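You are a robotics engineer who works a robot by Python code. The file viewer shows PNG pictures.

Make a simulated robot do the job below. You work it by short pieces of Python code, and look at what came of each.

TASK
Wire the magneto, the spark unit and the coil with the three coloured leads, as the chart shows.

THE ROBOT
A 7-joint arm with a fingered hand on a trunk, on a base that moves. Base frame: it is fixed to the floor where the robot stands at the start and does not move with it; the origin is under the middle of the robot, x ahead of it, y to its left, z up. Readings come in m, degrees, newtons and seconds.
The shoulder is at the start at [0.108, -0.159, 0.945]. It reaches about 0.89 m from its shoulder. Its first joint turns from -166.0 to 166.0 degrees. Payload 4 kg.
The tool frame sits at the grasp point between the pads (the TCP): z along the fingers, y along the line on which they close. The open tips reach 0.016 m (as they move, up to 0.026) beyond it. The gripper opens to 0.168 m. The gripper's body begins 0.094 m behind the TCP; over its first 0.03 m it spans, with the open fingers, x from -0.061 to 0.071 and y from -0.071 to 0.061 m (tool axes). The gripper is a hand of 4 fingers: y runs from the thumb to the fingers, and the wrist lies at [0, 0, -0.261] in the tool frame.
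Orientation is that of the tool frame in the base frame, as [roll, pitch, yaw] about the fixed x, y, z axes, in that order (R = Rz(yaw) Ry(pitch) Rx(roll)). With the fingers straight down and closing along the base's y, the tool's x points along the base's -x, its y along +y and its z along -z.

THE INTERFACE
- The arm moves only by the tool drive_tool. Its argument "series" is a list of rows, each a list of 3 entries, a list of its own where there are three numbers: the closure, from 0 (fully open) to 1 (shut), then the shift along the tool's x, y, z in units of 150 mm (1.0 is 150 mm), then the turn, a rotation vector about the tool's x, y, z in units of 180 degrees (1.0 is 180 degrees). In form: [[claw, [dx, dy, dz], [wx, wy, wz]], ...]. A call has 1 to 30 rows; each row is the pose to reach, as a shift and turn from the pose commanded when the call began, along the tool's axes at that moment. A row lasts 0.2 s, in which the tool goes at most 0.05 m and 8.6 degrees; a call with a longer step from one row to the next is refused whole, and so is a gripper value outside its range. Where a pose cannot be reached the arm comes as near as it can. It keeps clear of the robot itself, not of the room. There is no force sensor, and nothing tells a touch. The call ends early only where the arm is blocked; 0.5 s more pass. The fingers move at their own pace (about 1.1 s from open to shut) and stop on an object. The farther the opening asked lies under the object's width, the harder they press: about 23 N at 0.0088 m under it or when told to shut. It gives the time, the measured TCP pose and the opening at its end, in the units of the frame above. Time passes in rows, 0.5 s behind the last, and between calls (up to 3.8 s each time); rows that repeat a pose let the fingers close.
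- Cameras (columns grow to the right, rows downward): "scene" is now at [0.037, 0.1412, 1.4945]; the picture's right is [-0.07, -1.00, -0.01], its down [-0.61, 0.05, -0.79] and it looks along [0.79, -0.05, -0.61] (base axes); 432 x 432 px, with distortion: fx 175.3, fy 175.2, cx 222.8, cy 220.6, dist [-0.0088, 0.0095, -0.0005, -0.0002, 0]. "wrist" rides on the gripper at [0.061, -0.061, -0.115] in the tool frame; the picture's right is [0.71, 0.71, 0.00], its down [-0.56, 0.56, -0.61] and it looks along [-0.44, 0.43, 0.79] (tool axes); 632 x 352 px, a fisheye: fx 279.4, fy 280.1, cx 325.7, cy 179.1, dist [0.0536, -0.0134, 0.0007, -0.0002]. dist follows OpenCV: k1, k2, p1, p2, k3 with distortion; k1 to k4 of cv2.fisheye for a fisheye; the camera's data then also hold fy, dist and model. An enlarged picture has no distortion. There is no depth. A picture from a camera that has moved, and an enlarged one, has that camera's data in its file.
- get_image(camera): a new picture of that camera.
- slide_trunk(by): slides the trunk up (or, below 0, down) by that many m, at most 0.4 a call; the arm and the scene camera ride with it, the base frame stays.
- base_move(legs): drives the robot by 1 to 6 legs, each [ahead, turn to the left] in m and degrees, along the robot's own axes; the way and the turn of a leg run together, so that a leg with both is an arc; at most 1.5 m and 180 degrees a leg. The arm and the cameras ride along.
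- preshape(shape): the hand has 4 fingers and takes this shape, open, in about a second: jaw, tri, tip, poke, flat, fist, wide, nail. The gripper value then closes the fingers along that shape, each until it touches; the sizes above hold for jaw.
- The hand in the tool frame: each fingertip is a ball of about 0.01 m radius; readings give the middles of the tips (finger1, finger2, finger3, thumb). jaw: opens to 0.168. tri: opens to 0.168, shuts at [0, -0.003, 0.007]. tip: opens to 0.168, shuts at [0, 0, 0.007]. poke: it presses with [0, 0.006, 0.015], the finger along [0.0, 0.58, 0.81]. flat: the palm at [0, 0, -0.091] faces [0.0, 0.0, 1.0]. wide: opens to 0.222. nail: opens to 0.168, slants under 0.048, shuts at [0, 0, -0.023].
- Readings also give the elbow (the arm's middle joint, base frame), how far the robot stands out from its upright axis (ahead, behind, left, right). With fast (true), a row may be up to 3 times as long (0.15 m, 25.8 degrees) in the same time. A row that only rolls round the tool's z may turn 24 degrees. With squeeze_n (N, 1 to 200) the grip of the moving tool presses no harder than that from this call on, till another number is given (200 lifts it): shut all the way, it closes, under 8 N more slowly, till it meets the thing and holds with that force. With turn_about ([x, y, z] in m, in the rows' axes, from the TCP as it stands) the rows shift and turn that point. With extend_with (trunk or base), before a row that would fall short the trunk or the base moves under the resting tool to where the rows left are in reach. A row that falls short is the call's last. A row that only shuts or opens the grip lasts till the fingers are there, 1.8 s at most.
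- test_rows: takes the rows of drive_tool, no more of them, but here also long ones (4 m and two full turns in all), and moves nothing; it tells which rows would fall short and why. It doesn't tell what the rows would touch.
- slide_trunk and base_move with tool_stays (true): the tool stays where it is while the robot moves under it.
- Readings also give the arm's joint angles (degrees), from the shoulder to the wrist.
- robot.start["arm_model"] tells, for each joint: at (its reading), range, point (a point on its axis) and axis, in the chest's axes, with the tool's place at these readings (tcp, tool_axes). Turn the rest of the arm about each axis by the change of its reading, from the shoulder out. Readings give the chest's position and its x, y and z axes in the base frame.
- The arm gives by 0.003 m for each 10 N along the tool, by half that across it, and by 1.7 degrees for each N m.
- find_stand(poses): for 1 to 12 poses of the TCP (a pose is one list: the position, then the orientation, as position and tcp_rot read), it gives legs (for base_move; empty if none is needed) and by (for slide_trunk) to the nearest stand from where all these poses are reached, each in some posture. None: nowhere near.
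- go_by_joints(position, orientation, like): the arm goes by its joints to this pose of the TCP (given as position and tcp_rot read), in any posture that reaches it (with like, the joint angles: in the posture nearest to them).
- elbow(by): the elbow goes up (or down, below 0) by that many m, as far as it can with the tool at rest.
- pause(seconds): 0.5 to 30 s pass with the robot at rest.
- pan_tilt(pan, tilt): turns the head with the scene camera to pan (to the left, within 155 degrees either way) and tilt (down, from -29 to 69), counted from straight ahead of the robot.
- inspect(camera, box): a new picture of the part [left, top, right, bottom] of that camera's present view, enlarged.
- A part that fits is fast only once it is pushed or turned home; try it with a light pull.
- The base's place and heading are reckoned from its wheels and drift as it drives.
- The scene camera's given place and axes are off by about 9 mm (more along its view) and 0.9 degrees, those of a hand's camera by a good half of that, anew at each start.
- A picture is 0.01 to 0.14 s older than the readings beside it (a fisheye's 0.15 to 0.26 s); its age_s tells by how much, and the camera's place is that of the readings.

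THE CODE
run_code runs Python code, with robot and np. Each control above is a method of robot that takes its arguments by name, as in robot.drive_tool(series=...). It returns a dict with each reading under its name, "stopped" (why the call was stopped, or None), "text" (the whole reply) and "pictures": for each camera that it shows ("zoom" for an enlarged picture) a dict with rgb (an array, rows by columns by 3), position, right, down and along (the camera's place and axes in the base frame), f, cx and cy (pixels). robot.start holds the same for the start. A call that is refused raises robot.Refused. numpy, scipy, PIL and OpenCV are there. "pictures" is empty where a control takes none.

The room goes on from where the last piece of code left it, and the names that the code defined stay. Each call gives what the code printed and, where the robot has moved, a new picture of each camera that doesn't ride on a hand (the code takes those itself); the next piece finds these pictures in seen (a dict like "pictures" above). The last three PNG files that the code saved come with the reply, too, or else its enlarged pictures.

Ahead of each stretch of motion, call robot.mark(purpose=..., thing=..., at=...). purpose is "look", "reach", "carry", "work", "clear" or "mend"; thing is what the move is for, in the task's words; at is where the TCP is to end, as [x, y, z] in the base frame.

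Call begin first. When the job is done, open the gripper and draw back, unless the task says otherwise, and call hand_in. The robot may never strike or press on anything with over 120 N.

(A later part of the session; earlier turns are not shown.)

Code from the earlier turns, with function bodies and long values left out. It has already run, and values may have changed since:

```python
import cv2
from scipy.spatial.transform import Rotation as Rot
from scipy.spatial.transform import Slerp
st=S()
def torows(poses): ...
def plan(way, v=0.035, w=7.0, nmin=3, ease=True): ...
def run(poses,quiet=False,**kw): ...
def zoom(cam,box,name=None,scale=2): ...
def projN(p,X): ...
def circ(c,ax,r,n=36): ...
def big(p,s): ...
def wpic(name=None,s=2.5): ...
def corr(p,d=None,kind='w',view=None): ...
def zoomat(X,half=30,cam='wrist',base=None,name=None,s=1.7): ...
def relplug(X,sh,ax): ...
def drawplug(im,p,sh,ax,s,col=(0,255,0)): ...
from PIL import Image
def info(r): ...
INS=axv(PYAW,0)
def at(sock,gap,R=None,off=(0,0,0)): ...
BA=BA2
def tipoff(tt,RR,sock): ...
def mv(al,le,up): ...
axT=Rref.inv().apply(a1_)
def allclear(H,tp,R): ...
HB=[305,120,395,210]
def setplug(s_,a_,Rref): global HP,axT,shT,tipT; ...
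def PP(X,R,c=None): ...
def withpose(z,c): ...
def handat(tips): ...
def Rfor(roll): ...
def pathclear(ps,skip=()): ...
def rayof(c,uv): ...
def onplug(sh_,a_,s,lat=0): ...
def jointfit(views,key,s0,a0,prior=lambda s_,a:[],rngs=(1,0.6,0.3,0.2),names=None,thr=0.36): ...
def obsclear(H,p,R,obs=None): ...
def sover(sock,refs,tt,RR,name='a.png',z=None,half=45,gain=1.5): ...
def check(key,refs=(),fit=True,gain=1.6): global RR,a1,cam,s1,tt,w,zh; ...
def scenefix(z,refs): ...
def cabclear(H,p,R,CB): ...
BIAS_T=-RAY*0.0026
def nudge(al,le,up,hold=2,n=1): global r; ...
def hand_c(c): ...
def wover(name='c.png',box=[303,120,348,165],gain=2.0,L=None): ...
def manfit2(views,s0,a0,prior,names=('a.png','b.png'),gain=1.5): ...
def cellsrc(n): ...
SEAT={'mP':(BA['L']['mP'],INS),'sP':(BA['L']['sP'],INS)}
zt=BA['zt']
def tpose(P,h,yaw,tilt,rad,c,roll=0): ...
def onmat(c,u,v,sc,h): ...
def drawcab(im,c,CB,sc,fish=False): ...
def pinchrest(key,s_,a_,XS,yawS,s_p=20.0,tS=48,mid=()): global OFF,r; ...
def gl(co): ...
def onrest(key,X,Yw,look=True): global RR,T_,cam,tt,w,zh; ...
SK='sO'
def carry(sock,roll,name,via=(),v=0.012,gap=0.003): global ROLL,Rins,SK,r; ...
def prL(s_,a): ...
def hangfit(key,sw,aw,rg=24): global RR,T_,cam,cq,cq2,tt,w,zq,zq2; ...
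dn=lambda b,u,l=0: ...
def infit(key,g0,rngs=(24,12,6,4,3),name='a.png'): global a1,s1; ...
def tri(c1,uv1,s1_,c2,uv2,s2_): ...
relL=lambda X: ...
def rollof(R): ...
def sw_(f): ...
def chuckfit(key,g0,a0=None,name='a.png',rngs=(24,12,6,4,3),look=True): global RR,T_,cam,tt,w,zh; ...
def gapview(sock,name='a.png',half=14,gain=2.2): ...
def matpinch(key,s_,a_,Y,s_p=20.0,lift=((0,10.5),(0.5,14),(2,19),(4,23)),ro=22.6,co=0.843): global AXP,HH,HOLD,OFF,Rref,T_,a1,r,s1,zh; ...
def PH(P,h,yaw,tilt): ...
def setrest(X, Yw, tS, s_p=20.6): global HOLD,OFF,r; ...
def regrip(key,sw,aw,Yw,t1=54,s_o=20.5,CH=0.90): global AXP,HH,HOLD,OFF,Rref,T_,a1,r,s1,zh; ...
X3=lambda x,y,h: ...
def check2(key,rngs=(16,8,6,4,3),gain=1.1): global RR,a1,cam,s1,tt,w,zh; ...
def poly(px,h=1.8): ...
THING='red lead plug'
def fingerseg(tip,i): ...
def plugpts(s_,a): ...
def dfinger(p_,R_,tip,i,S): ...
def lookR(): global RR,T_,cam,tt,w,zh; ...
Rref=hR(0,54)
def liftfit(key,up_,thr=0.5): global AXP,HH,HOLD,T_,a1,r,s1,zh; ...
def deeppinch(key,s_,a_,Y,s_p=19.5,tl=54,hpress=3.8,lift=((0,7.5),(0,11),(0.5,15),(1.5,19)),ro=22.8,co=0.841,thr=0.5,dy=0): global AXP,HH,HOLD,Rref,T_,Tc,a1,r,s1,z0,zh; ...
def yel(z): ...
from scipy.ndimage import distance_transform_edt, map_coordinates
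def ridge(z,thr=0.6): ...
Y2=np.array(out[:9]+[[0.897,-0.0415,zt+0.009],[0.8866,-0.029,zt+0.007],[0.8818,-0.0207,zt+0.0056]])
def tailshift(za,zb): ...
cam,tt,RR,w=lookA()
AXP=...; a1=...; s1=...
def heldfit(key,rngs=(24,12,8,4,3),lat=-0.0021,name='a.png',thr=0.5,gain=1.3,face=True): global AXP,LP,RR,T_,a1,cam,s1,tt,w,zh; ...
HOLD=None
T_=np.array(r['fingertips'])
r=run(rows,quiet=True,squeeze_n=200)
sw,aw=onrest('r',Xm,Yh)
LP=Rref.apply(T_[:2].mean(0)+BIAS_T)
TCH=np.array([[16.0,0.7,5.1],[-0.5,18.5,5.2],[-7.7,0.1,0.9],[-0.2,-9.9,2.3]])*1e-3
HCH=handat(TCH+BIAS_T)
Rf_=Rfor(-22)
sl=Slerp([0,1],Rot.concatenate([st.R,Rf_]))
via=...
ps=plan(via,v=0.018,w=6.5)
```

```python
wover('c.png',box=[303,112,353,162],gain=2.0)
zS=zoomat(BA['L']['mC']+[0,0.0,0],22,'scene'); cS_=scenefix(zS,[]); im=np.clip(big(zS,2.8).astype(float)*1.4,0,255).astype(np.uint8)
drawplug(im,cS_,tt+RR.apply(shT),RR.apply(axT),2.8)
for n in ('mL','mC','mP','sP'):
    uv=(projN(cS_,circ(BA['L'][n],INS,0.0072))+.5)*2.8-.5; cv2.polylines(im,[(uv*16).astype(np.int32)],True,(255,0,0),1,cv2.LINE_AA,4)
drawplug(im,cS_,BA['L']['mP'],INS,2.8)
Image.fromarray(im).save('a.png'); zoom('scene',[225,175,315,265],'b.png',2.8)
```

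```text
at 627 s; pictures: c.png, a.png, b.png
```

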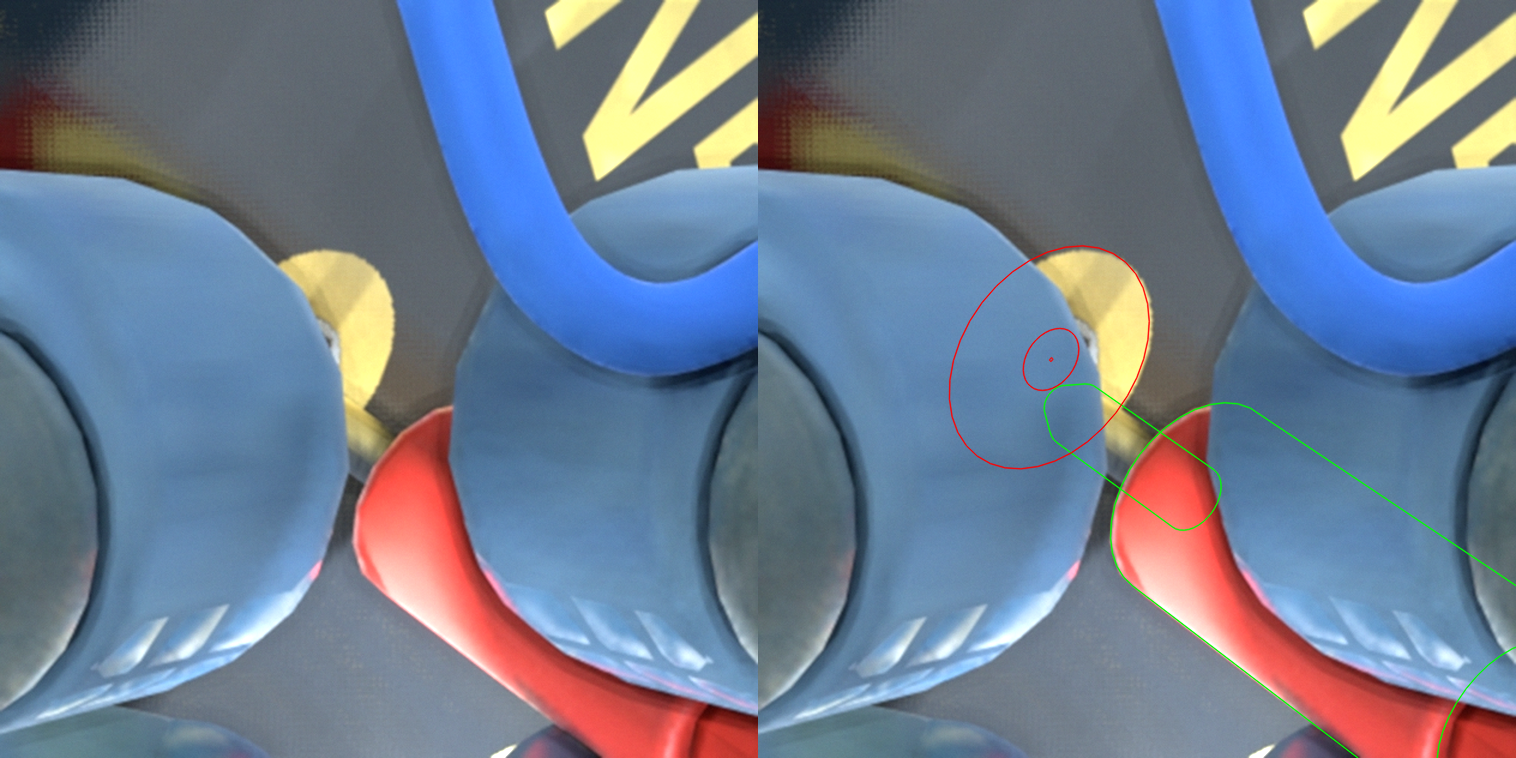

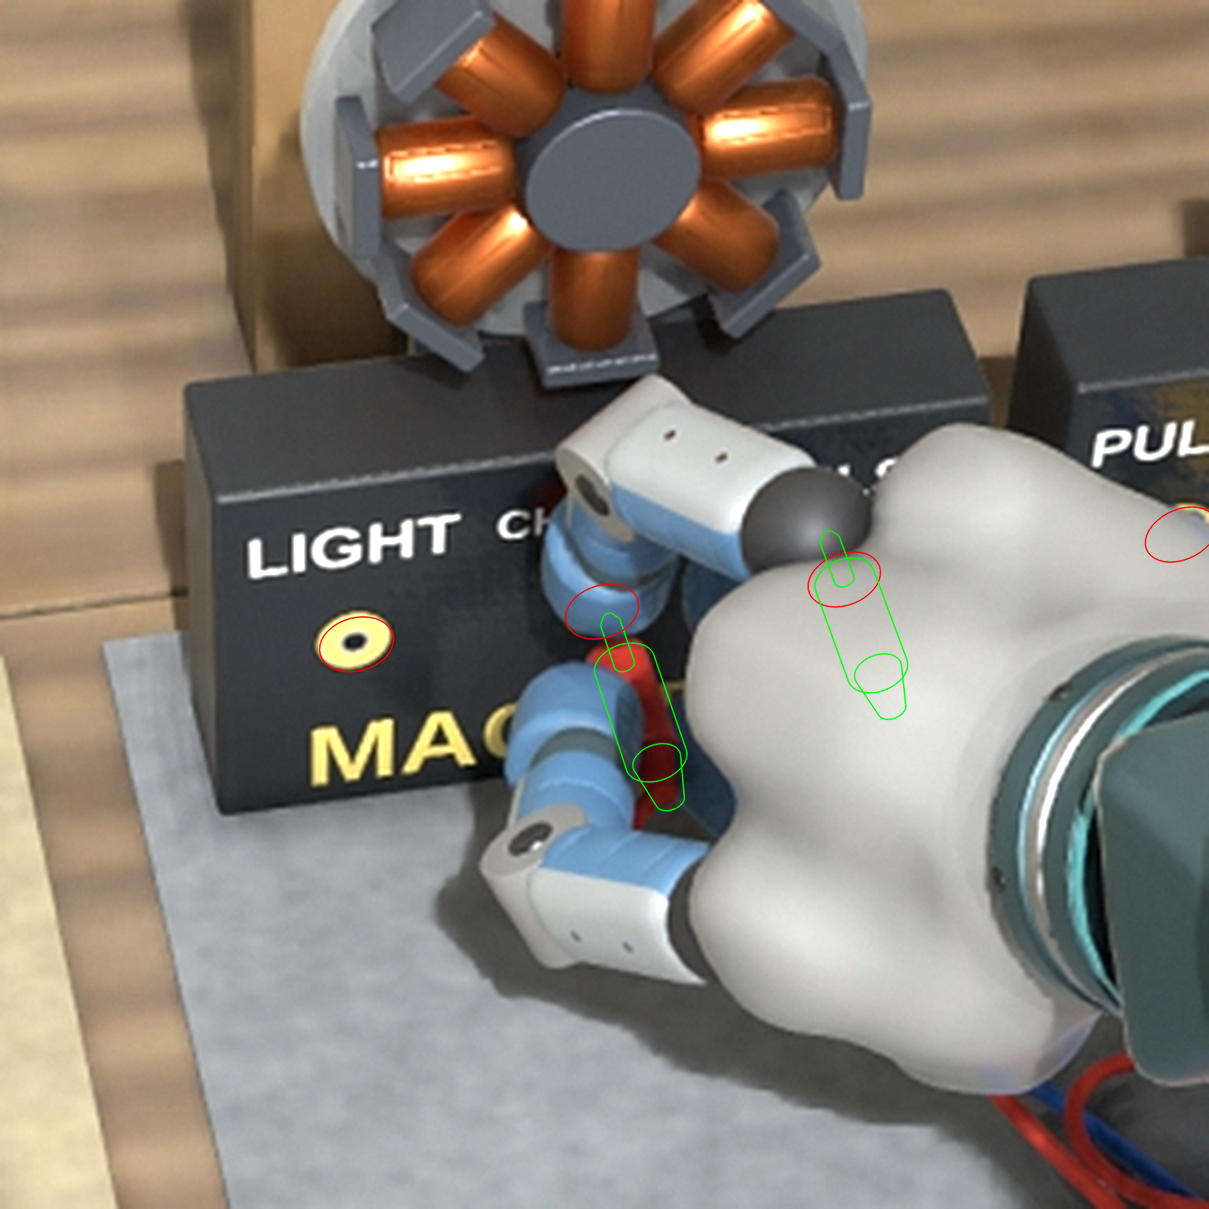

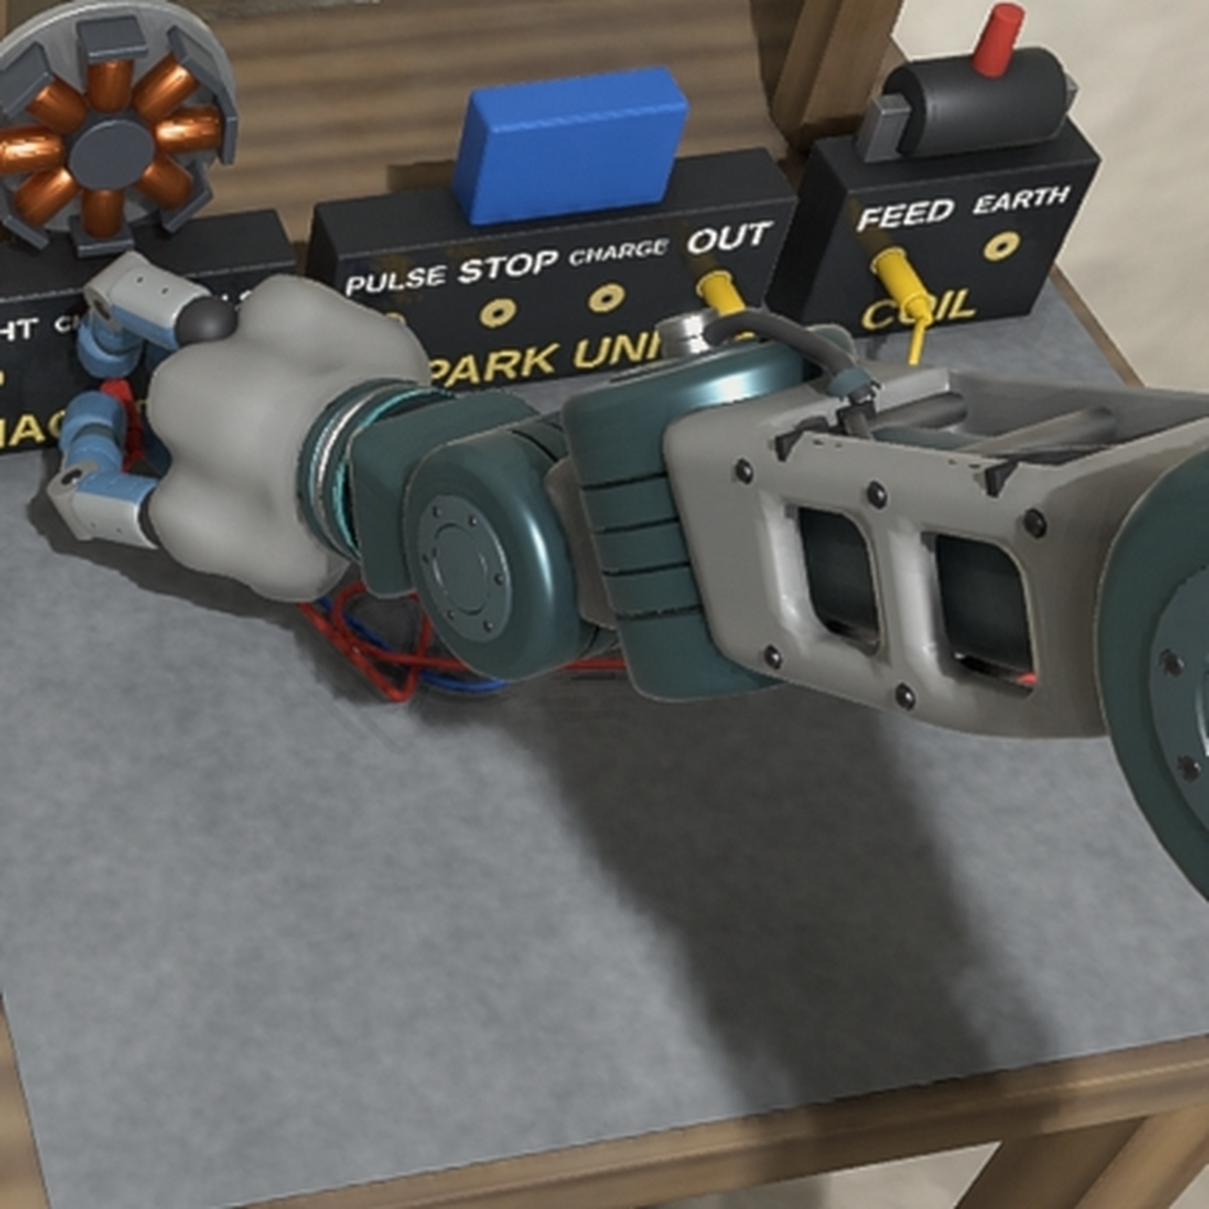

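```python
def ringoff(z,c,n):
    u,v=projN(c,BA['L'][n][None])[0]; R_=int(0.0095*c['f']/np.linalg.norm(BA['L'][n]-c['position'])); x0,y0=int(u)-R_,int(v)-R_
    a=z['rgb'][y0:y0+2*R_+1,x0:x0+2*R_+1].astype(float); g=(a[...,0]+a[...,1])/2; lo=np.median(g[0]); hi=np.percentile(g,85); m=np.clip((g-lo)/(0.9*(hi-lo)),0,1); m[m<0.15]=0
    from scipy.ndimage import binary_fill_holes,binary_erosion
    m[binary_erosion(binary_fill_holes(m>0.5),iterations=2)]=1; yy,xx=np.mgrid[:m.shape[0],:m.shape[1]]
    return np.array([(m*xx).sum()/m.sum()+x0-u,(m*yy).sum()/m.sum()+y0-v])
zS=zoomat(BA['L']['mC']+[0,0.02,0],20,'scene'); c0=corr(zS,kind='s',view='s8'); SOFF=ringoff(zS,c0,'mL'); print('SOFF',SOFF.round(2),'mm/px',np.linalg.norm(BA['L']['mC']-c0['position'])/c0['f']*1e3)
cS_=scenefix(zS,[]); zh=zoom('wrist',HB)
sj,aj=jointfit([(zh,withpose(zh,cam),6,0.3),(zS,cS_,5,0.15)],'r',tt+RR.apply(shT),RR.apply(axT),thr=0.5)
print('shift',((sj-tt-RR.apply(shT))*1e3).round(2))
keep=(s1.copy(),a1.copy()); s1=Rref.apply(RR.inv().apply(sj-tt)); a1=Rref.apply(RR.inv().apply(aj)); setplug(s1,a1,Rref); o=tipoff(tt,RR,SK); print('s,lat,o',relplug(LP,s1,a1).round(1))
sover(SK,[],tt,RR,'a.png',z=zS); wover('c.png',box=[303,112,353,162])
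```

```text
SOFF [-0.26  0.04] mm/px 0.4937155312983415
sh [1045.6  251.9  849.4] h 46.2 yaw,pitch [-0.4  1.2] n [106, 12]
shift [ 0.48  0.58 -0.17]
tip along,left,up [-2.66  0.23  1.85] yaw,pitch err 0.7 1.2
s,lat,o [22.3 -0.6  2. ]
at 627 s; pictures: a.png, c.png
```

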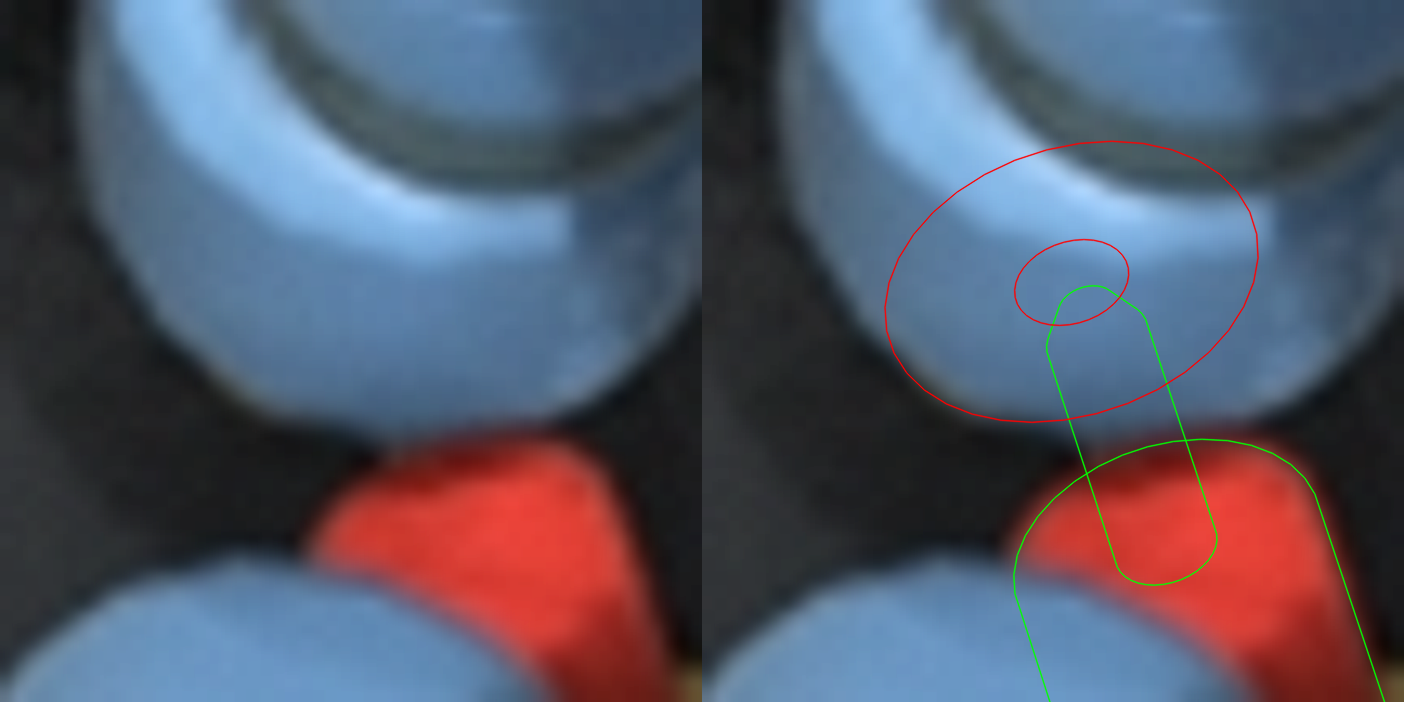

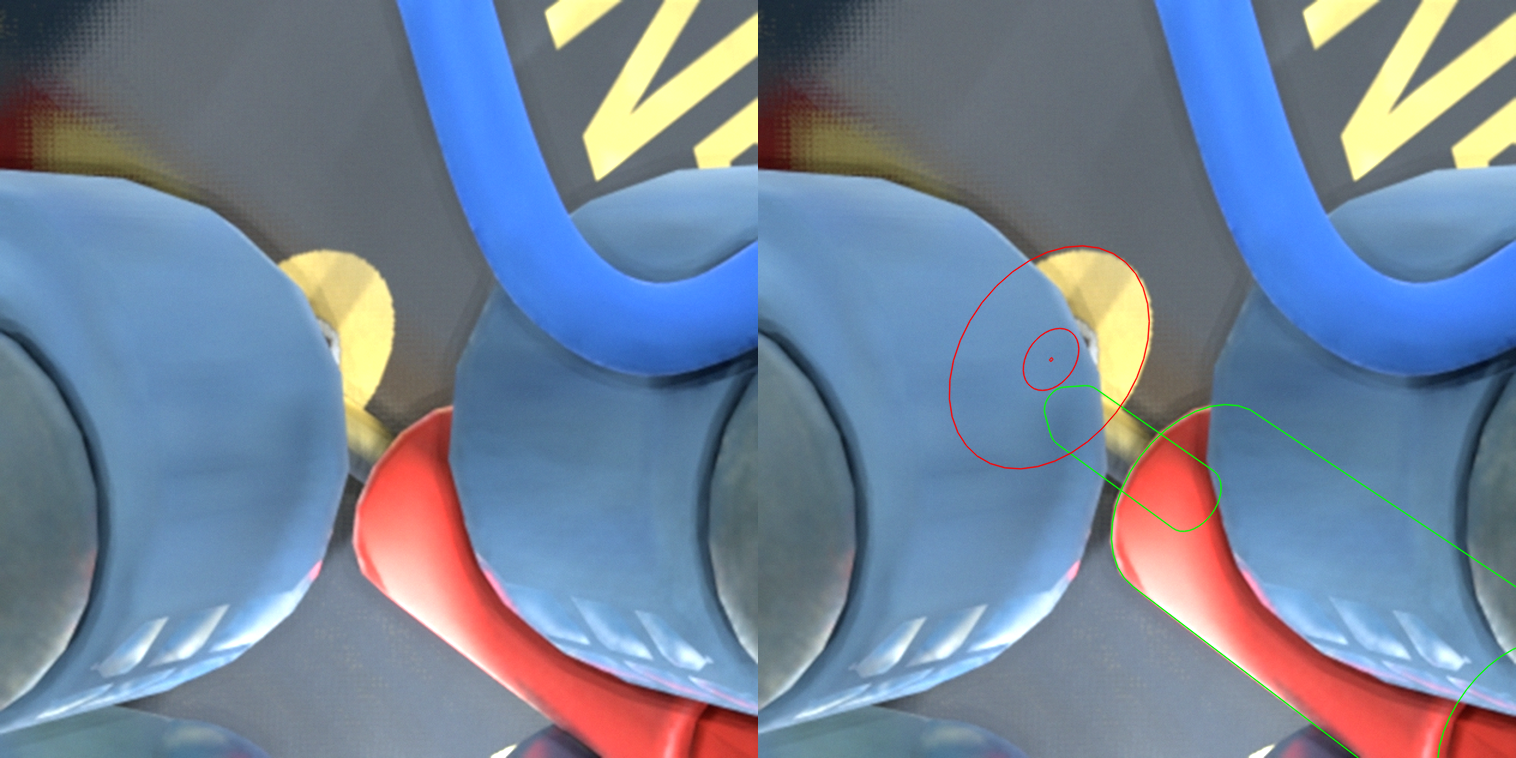

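```python
robot.mark(purpose='work',thing='red lead plug into magneto CHARGE',at=list(at('mC',-0.0139)))
p0=st.p.copy(); r=run([(p0+mv(a,l,u),st.R,st.c) for a,l,u in ((0.5,-0.05,-0.9),(1.3,-0.1,-1.7),(1.7,-0.1,-1.7),(1.7,-0.1,-1.7))],quiet=True); info(r)
o=check('r',fit=False); wover('c.png',box=[303,112,353,162])
```

```text
627.8 err [-0.5 -1.8  0.6] rot [ 0.   0.  -0.2] w 0.016 h [40.9 51.1 71.  60.2] [[17.9, 0.6, 7.6], [-0.4, 18.0, 7.3], [-18.4, 0.3, 6.1], [0.7, -17.3, 6.5]]
n 15 rings 0 y 0.19 0.316 shift [-0.06  0.35  2.46] sd [0.38 0.24 0.31] rot [0.12 0.01 0.03] rms 0.63
true-cmd [-0.65 -1.35  1.24] [ 0.17  0.01 -0.17]
tip along,left,up [-0.9  -0.31  0.5 ] yaw,pitch err 0.7 1.3
at 628 s; pictures: scene, b.png, a.png, c.png
```

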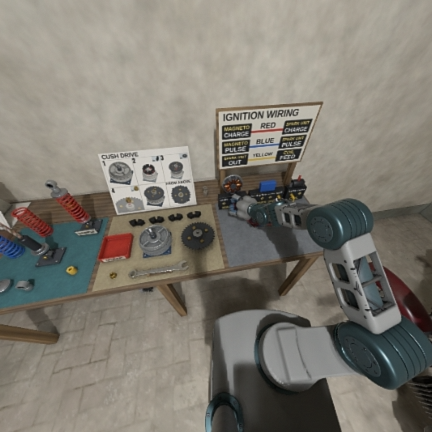

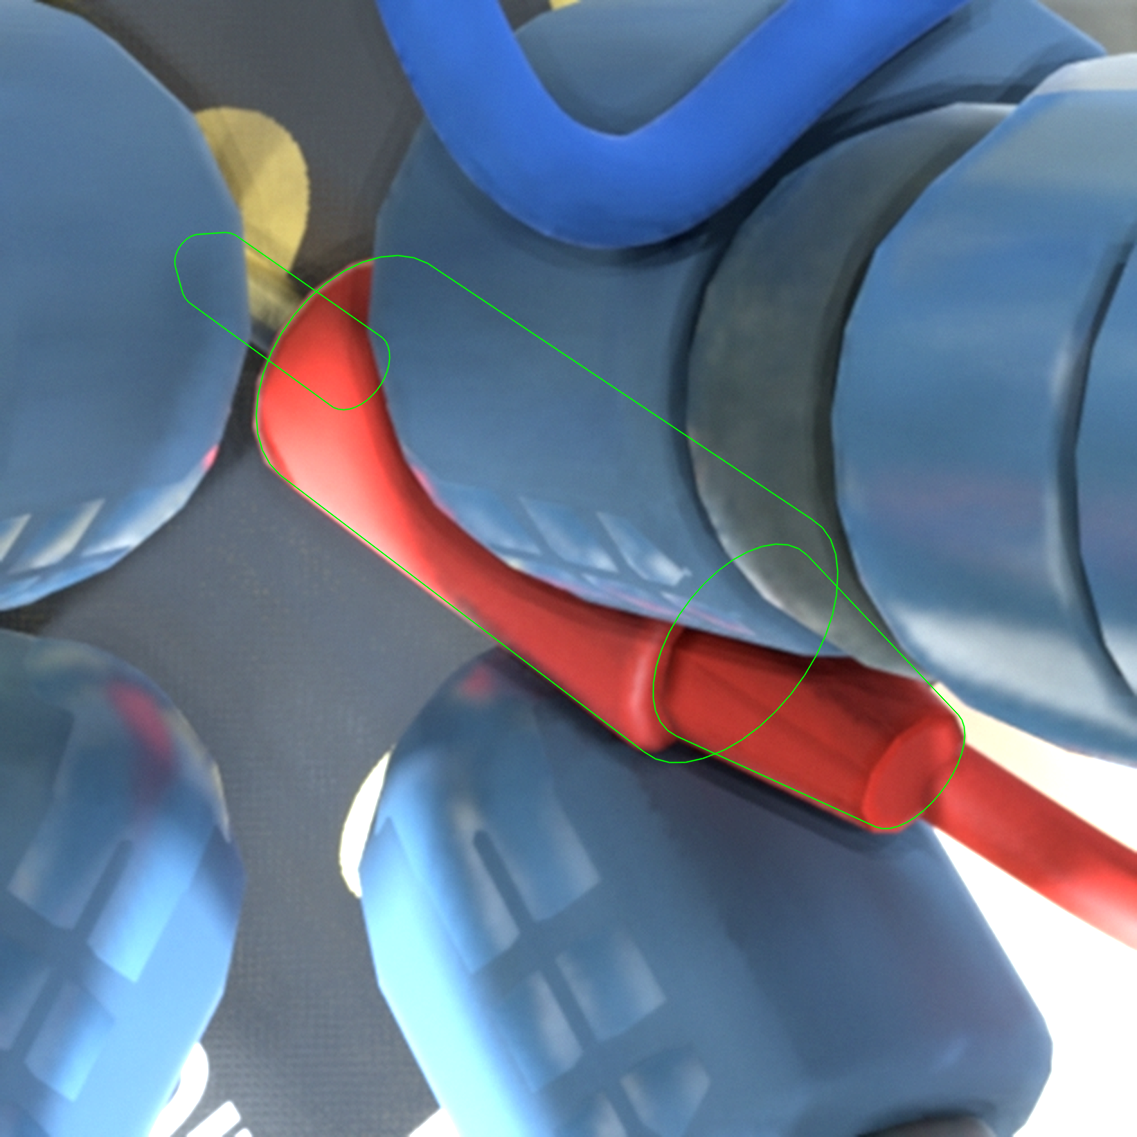

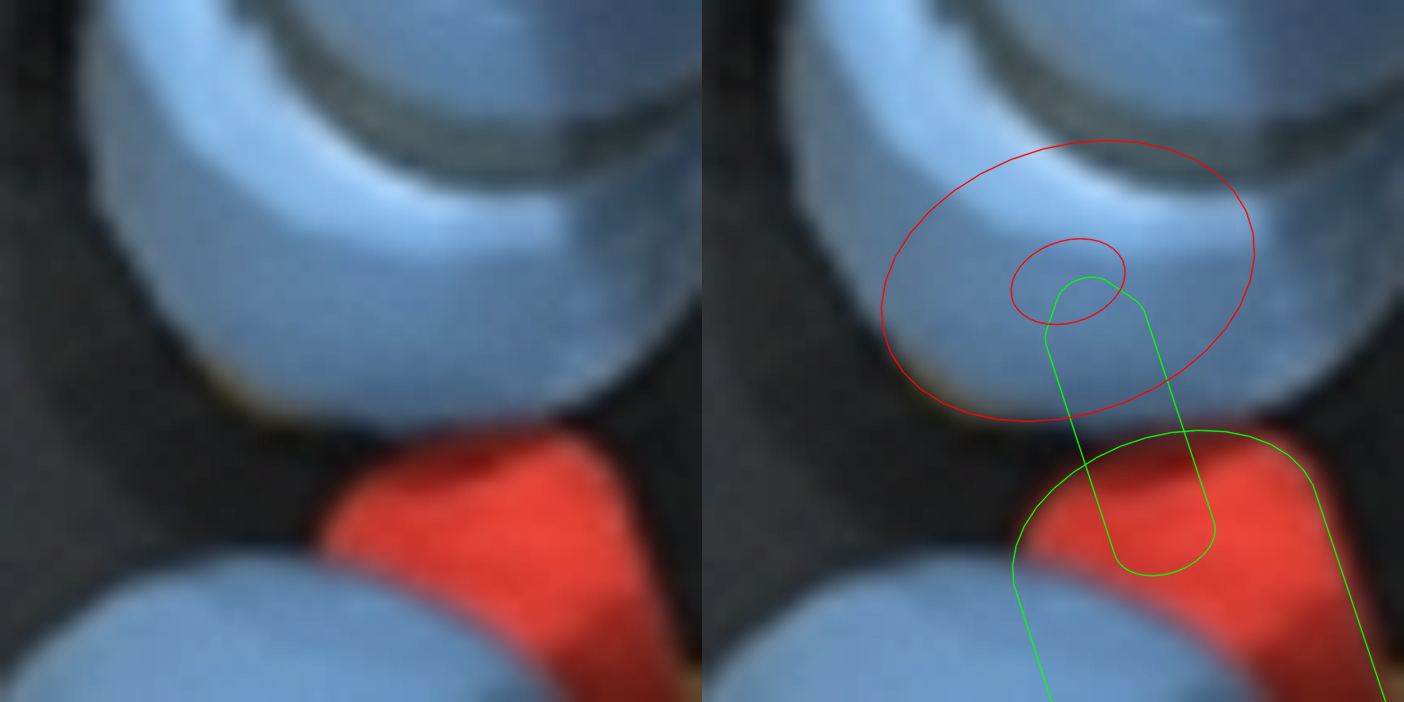

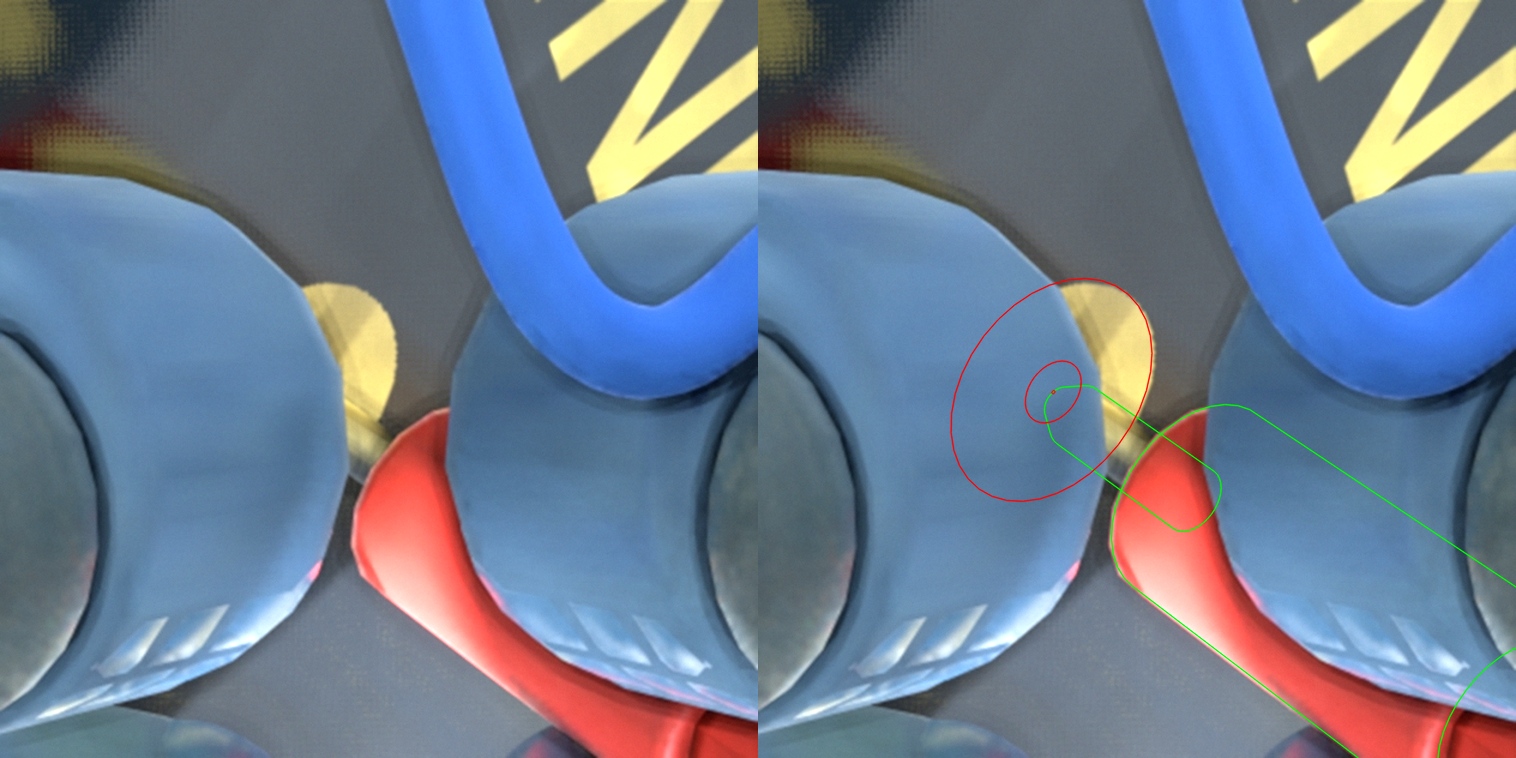

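```python
zb=zoom('wrist',[270,10,450,190]); cb=withpose(zb,cam); A=np.clip(big(zb,1.8)*2.0,0,255).astype(np.uint8)
a=zb['rgb'].astype(float); m=(a[...,2]>2.0*a[...,0]+4)&(a[...,2]>1.6*a[...,1]); D=distance_transform_edt(m)
from scipy.ndimage import maximum_filter
Hh=handat(T_+BIAS_T); Pw=tt+RR.apply(Hh[:,:3])
for v in range(150,470,25):
    row=D[v,150:380]; u=150+row.argmax(); wd=2*row.max()
    if wd>8:
        d=0.0036*cb['f']/wd; dd=rayof(cb,np.array([u,v],float)); X=cb['position']+dd/(dd@cb['along'])*d; print((u,v),round(wd,1),X.round(4),round((X[2]-zt)*1e3),'gap to hand',round((np.linalg.norm(Pw-X,axis=1)-Hh[:,3]).min()*1e3-1.8,1)); cv2.circle(A,(int(u*1.8),int(v*1.8)),4,(255,0,255),-1)
for u in range(340,620,35):
    col=D[200:480,u]; v=200+col.argmax(); wd=2*col.max()
    if wd>8:
        d=0.0036*cb['f']/wd; dd=rayof(cb,np.array([u,v],float)); X=cb['position']+dd/(dd@cb['along'])*d; print((u,v),round(wd,1),X.round(4),round((X[2]-zt)*1e3),'gap to hand',round((np.linalg.norm(Pw-X,axis=1)-Hh[:,3]).min()*1e3-1.8,1)); cv2.circle(A,(int(u*1.8),int(v*1.8)),4,(0,255,255),-1)
drawplug(A,cb,BA['L']['mP'],INS,1.8); Image.fromarray(A).save('a.png'); print(cb['position'],BA['L']['mP']-INS*0.036)
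```

```text
(np.int64(150), 275) 31.6 [1.0221 0.1896 0.8542] 51 gap to hand 23.6
(np.int64(150), 300) 76.0 [0.974  0.1624 0.8764] 73 gap to hand 35.6
(np.int64(162), 325) 63.2 [0.9796 0.1676 0.8738] 71 gap to hand 33.2
(np.int64(210), 350) 32.6 [1.0117 0.1951 0.8554] 52 gap to hand 22.9
(np.int64(217), 375) 26.7 [1.025  0.2091 0.849 ] 46 gap to hand 14.5
(np.int64(225), 400) 26.8 [1.0222 0.211  0.8505] 47 gap to hand 12.0
(np.int64(331), 425) 28.4 [1.0083 0.2131 0.8445] 41 gap to hand 2.9
(np.int64(303), 450) 29.7 [1.0057 0.2107 0.851 ] 48 gap to hand 5.9
(340, np.int64(417)) 26.9 [1.012  0.2168 0.8403] 37 gap to hand 1.3
(375, np.int64(393)) 24.4 [1.0181 0.2239 0.829 ] 26 gap to hand 5.7
(410, np.int64(374)) 25.6 [1.013  0.22   0.8265] 23 gap to hand 7.8
(445, np.int64(356)) 26.0 [1.0104 0.2189 0.8222] 19 gap to hand 11.2
(480, np.int64(339)) 26.1 [1.0086 0.2187 0.8173] 14 gap to hand 15.2
(515, np.int64(323)) 26.7 [1.0055 0.2171 0.814 ] 11 gap to hand 17.9
(550, np.int64(308)) 28.6 [0.9995 0.2122 0.8148] 12 gap to hand 17.1
(585, np.int64(293)) 29.5 [0.9962 0.2103 0.8127] 9 gap to hand 18.8
[0.9408 0.1419 0.8909] [1.0248 0.2042 0.8478]
at 628 s; pictures: a.png
```

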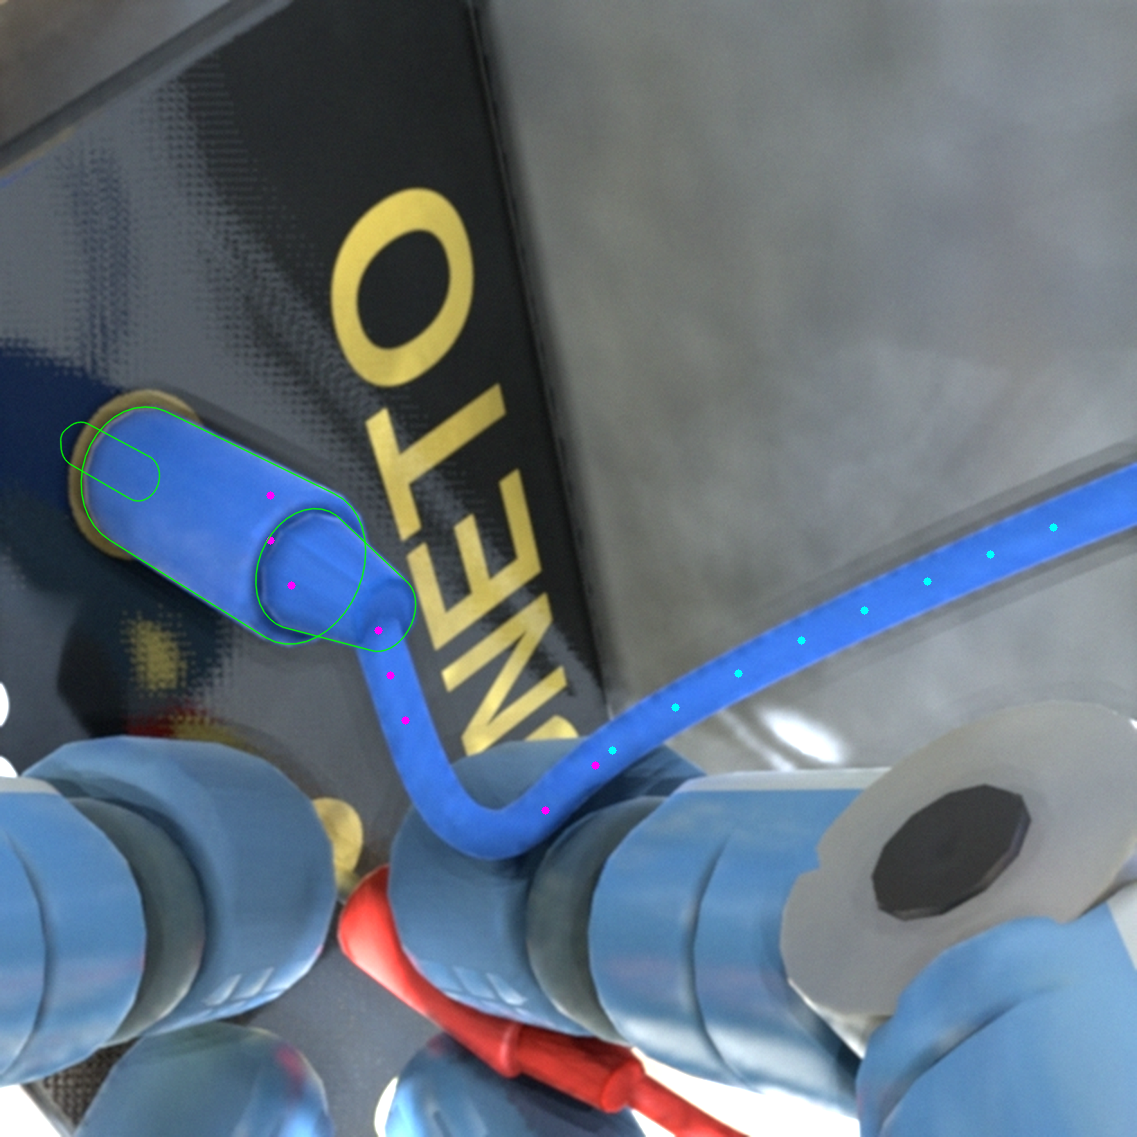

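```python
p0=st.p.copy(); r=run([(p0+mv(a,l,u),st.R,st.c) for a,l,u in ((0.2,0.5,-0.35),(0.9,0.7,-0.45),(1.6,0.7,-0.45),(1.6,0.7,-0.45))],quiet=True); info(r)
o=check('r',fit=False); wover('c.png',box=[303,112,353,162])
```

```text
628.8 err [ 0.3 -1.   0. ] rot [ 0.   0.  -0.2] w 0.0161 h [39.9 50.1 70.  59.2] [[17.9, 0.6, 7.6], [-0.4, 18.0, 7.3], [-18.4, 0.3, 6.1], [0.7, -17.3, 6.5]]
n 16 rings 0 y 0.153 0.316 shift [-1.44 -0.69  1.45] sd [0.37 0.24 0.3 ] rot [0.12 0.02 0.03] rms 0.73
true-cmd [-0.89 -1.51  0.45] [ 0.11 -0.04 -0.19]
tip along,left,up [ 0.48  0.21 -0.72] yaw,pitch err 0.7 1.3
at 629 s; pictures: scene, b.png, a.png, c.png
```

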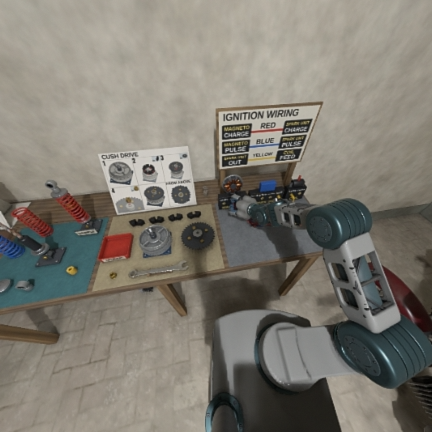

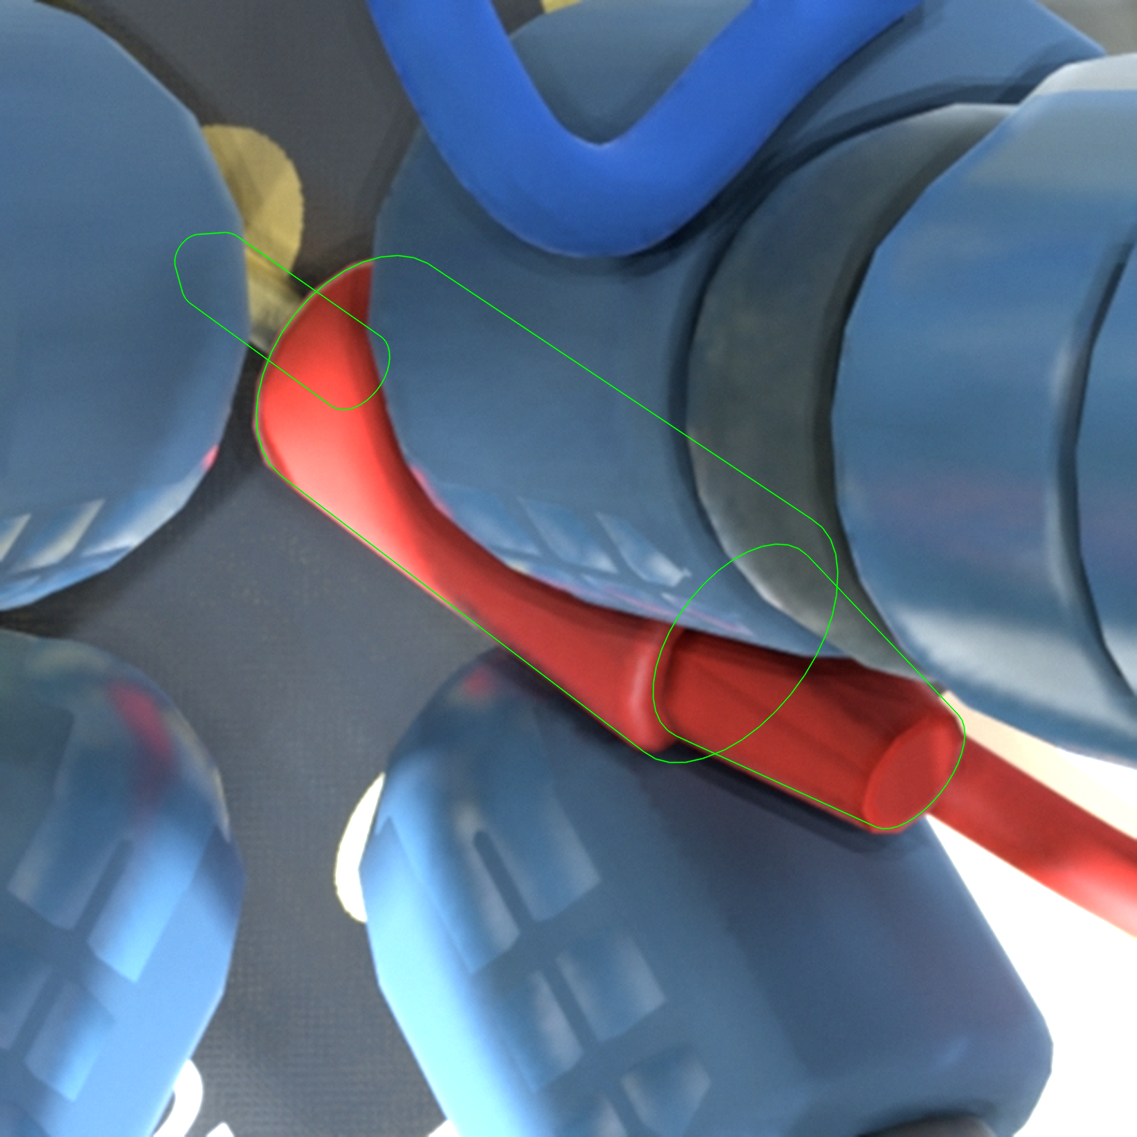

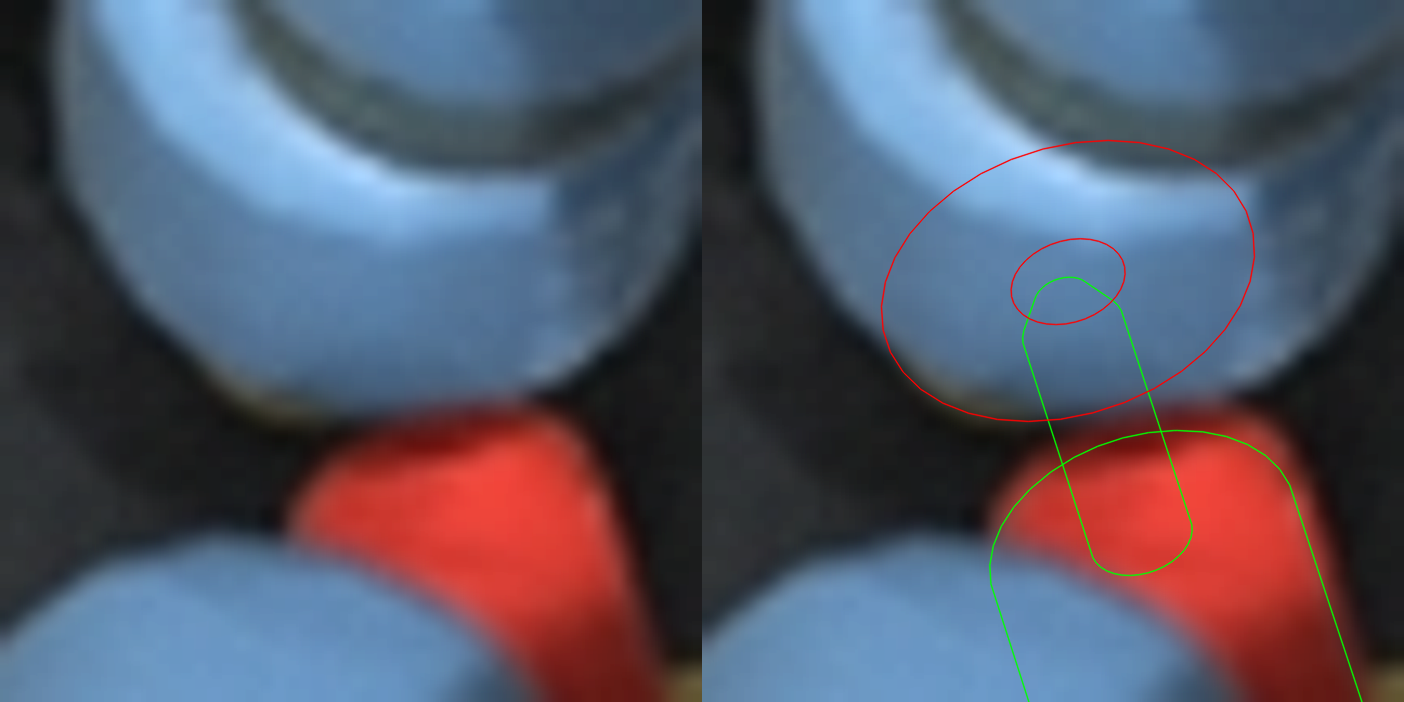

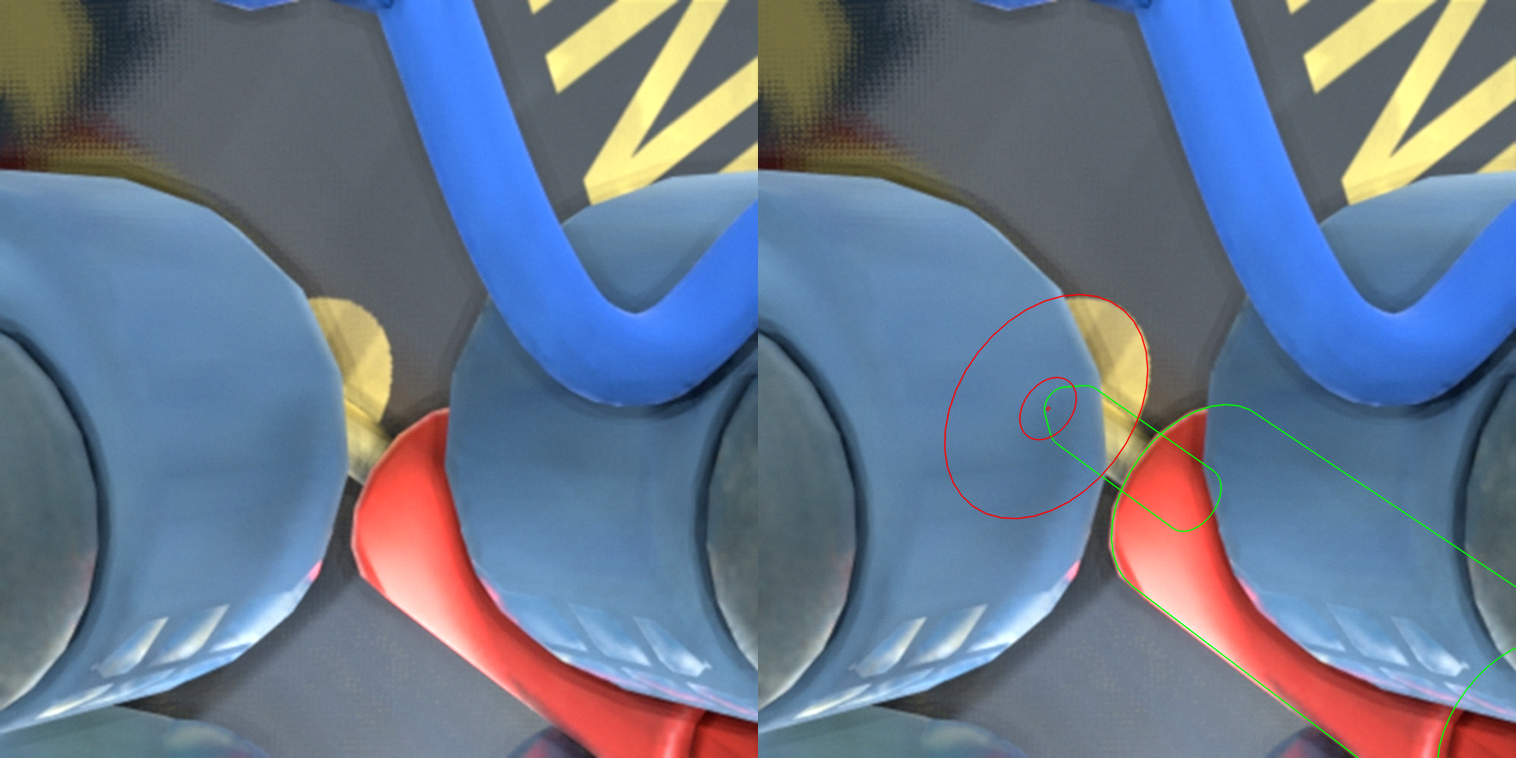

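```python
p0=st.p.copy(); r=run([(p0+mv(a,l,u),st.R,st.c) for a,l,u in ((0.3,0,0.55),(0.9,0,0.7),(1.5,0,0.7),(1.5,0,0.7))],quiet=True); info(r)
o=check('r',fit=False); wover('c.png',box=[303,112,353,162])
```

```text
629.7 err [-0.1 -2.4 -1.5] rot [ 0.1 -0.  -0.2] w 0.016 h [39.1 49.3 69.2 58.4] [[17.9, 0.6, 7.6], [-0.4, 18.0, 7.3], [-18.4, 0.3, 6.1], [0.7, -17.3, 6.5]]
n 15 rings 0 y 0.19 0.316 shift [-1.61 -0.22 -0.2 ] sd [0.39 0.25 0.31] rot [ 0.14  0.04 -0.01] rms 0.71
true-cmd [-0.83 -1.76  0.35] [ 0.12  0.01 -0.17]
tip along,left,up [ 2.03 -0.03 -0.14] yaw,pitch err 0.8 1.3
at 630 s; pictures: scene, b.png, a.png, c.png
```

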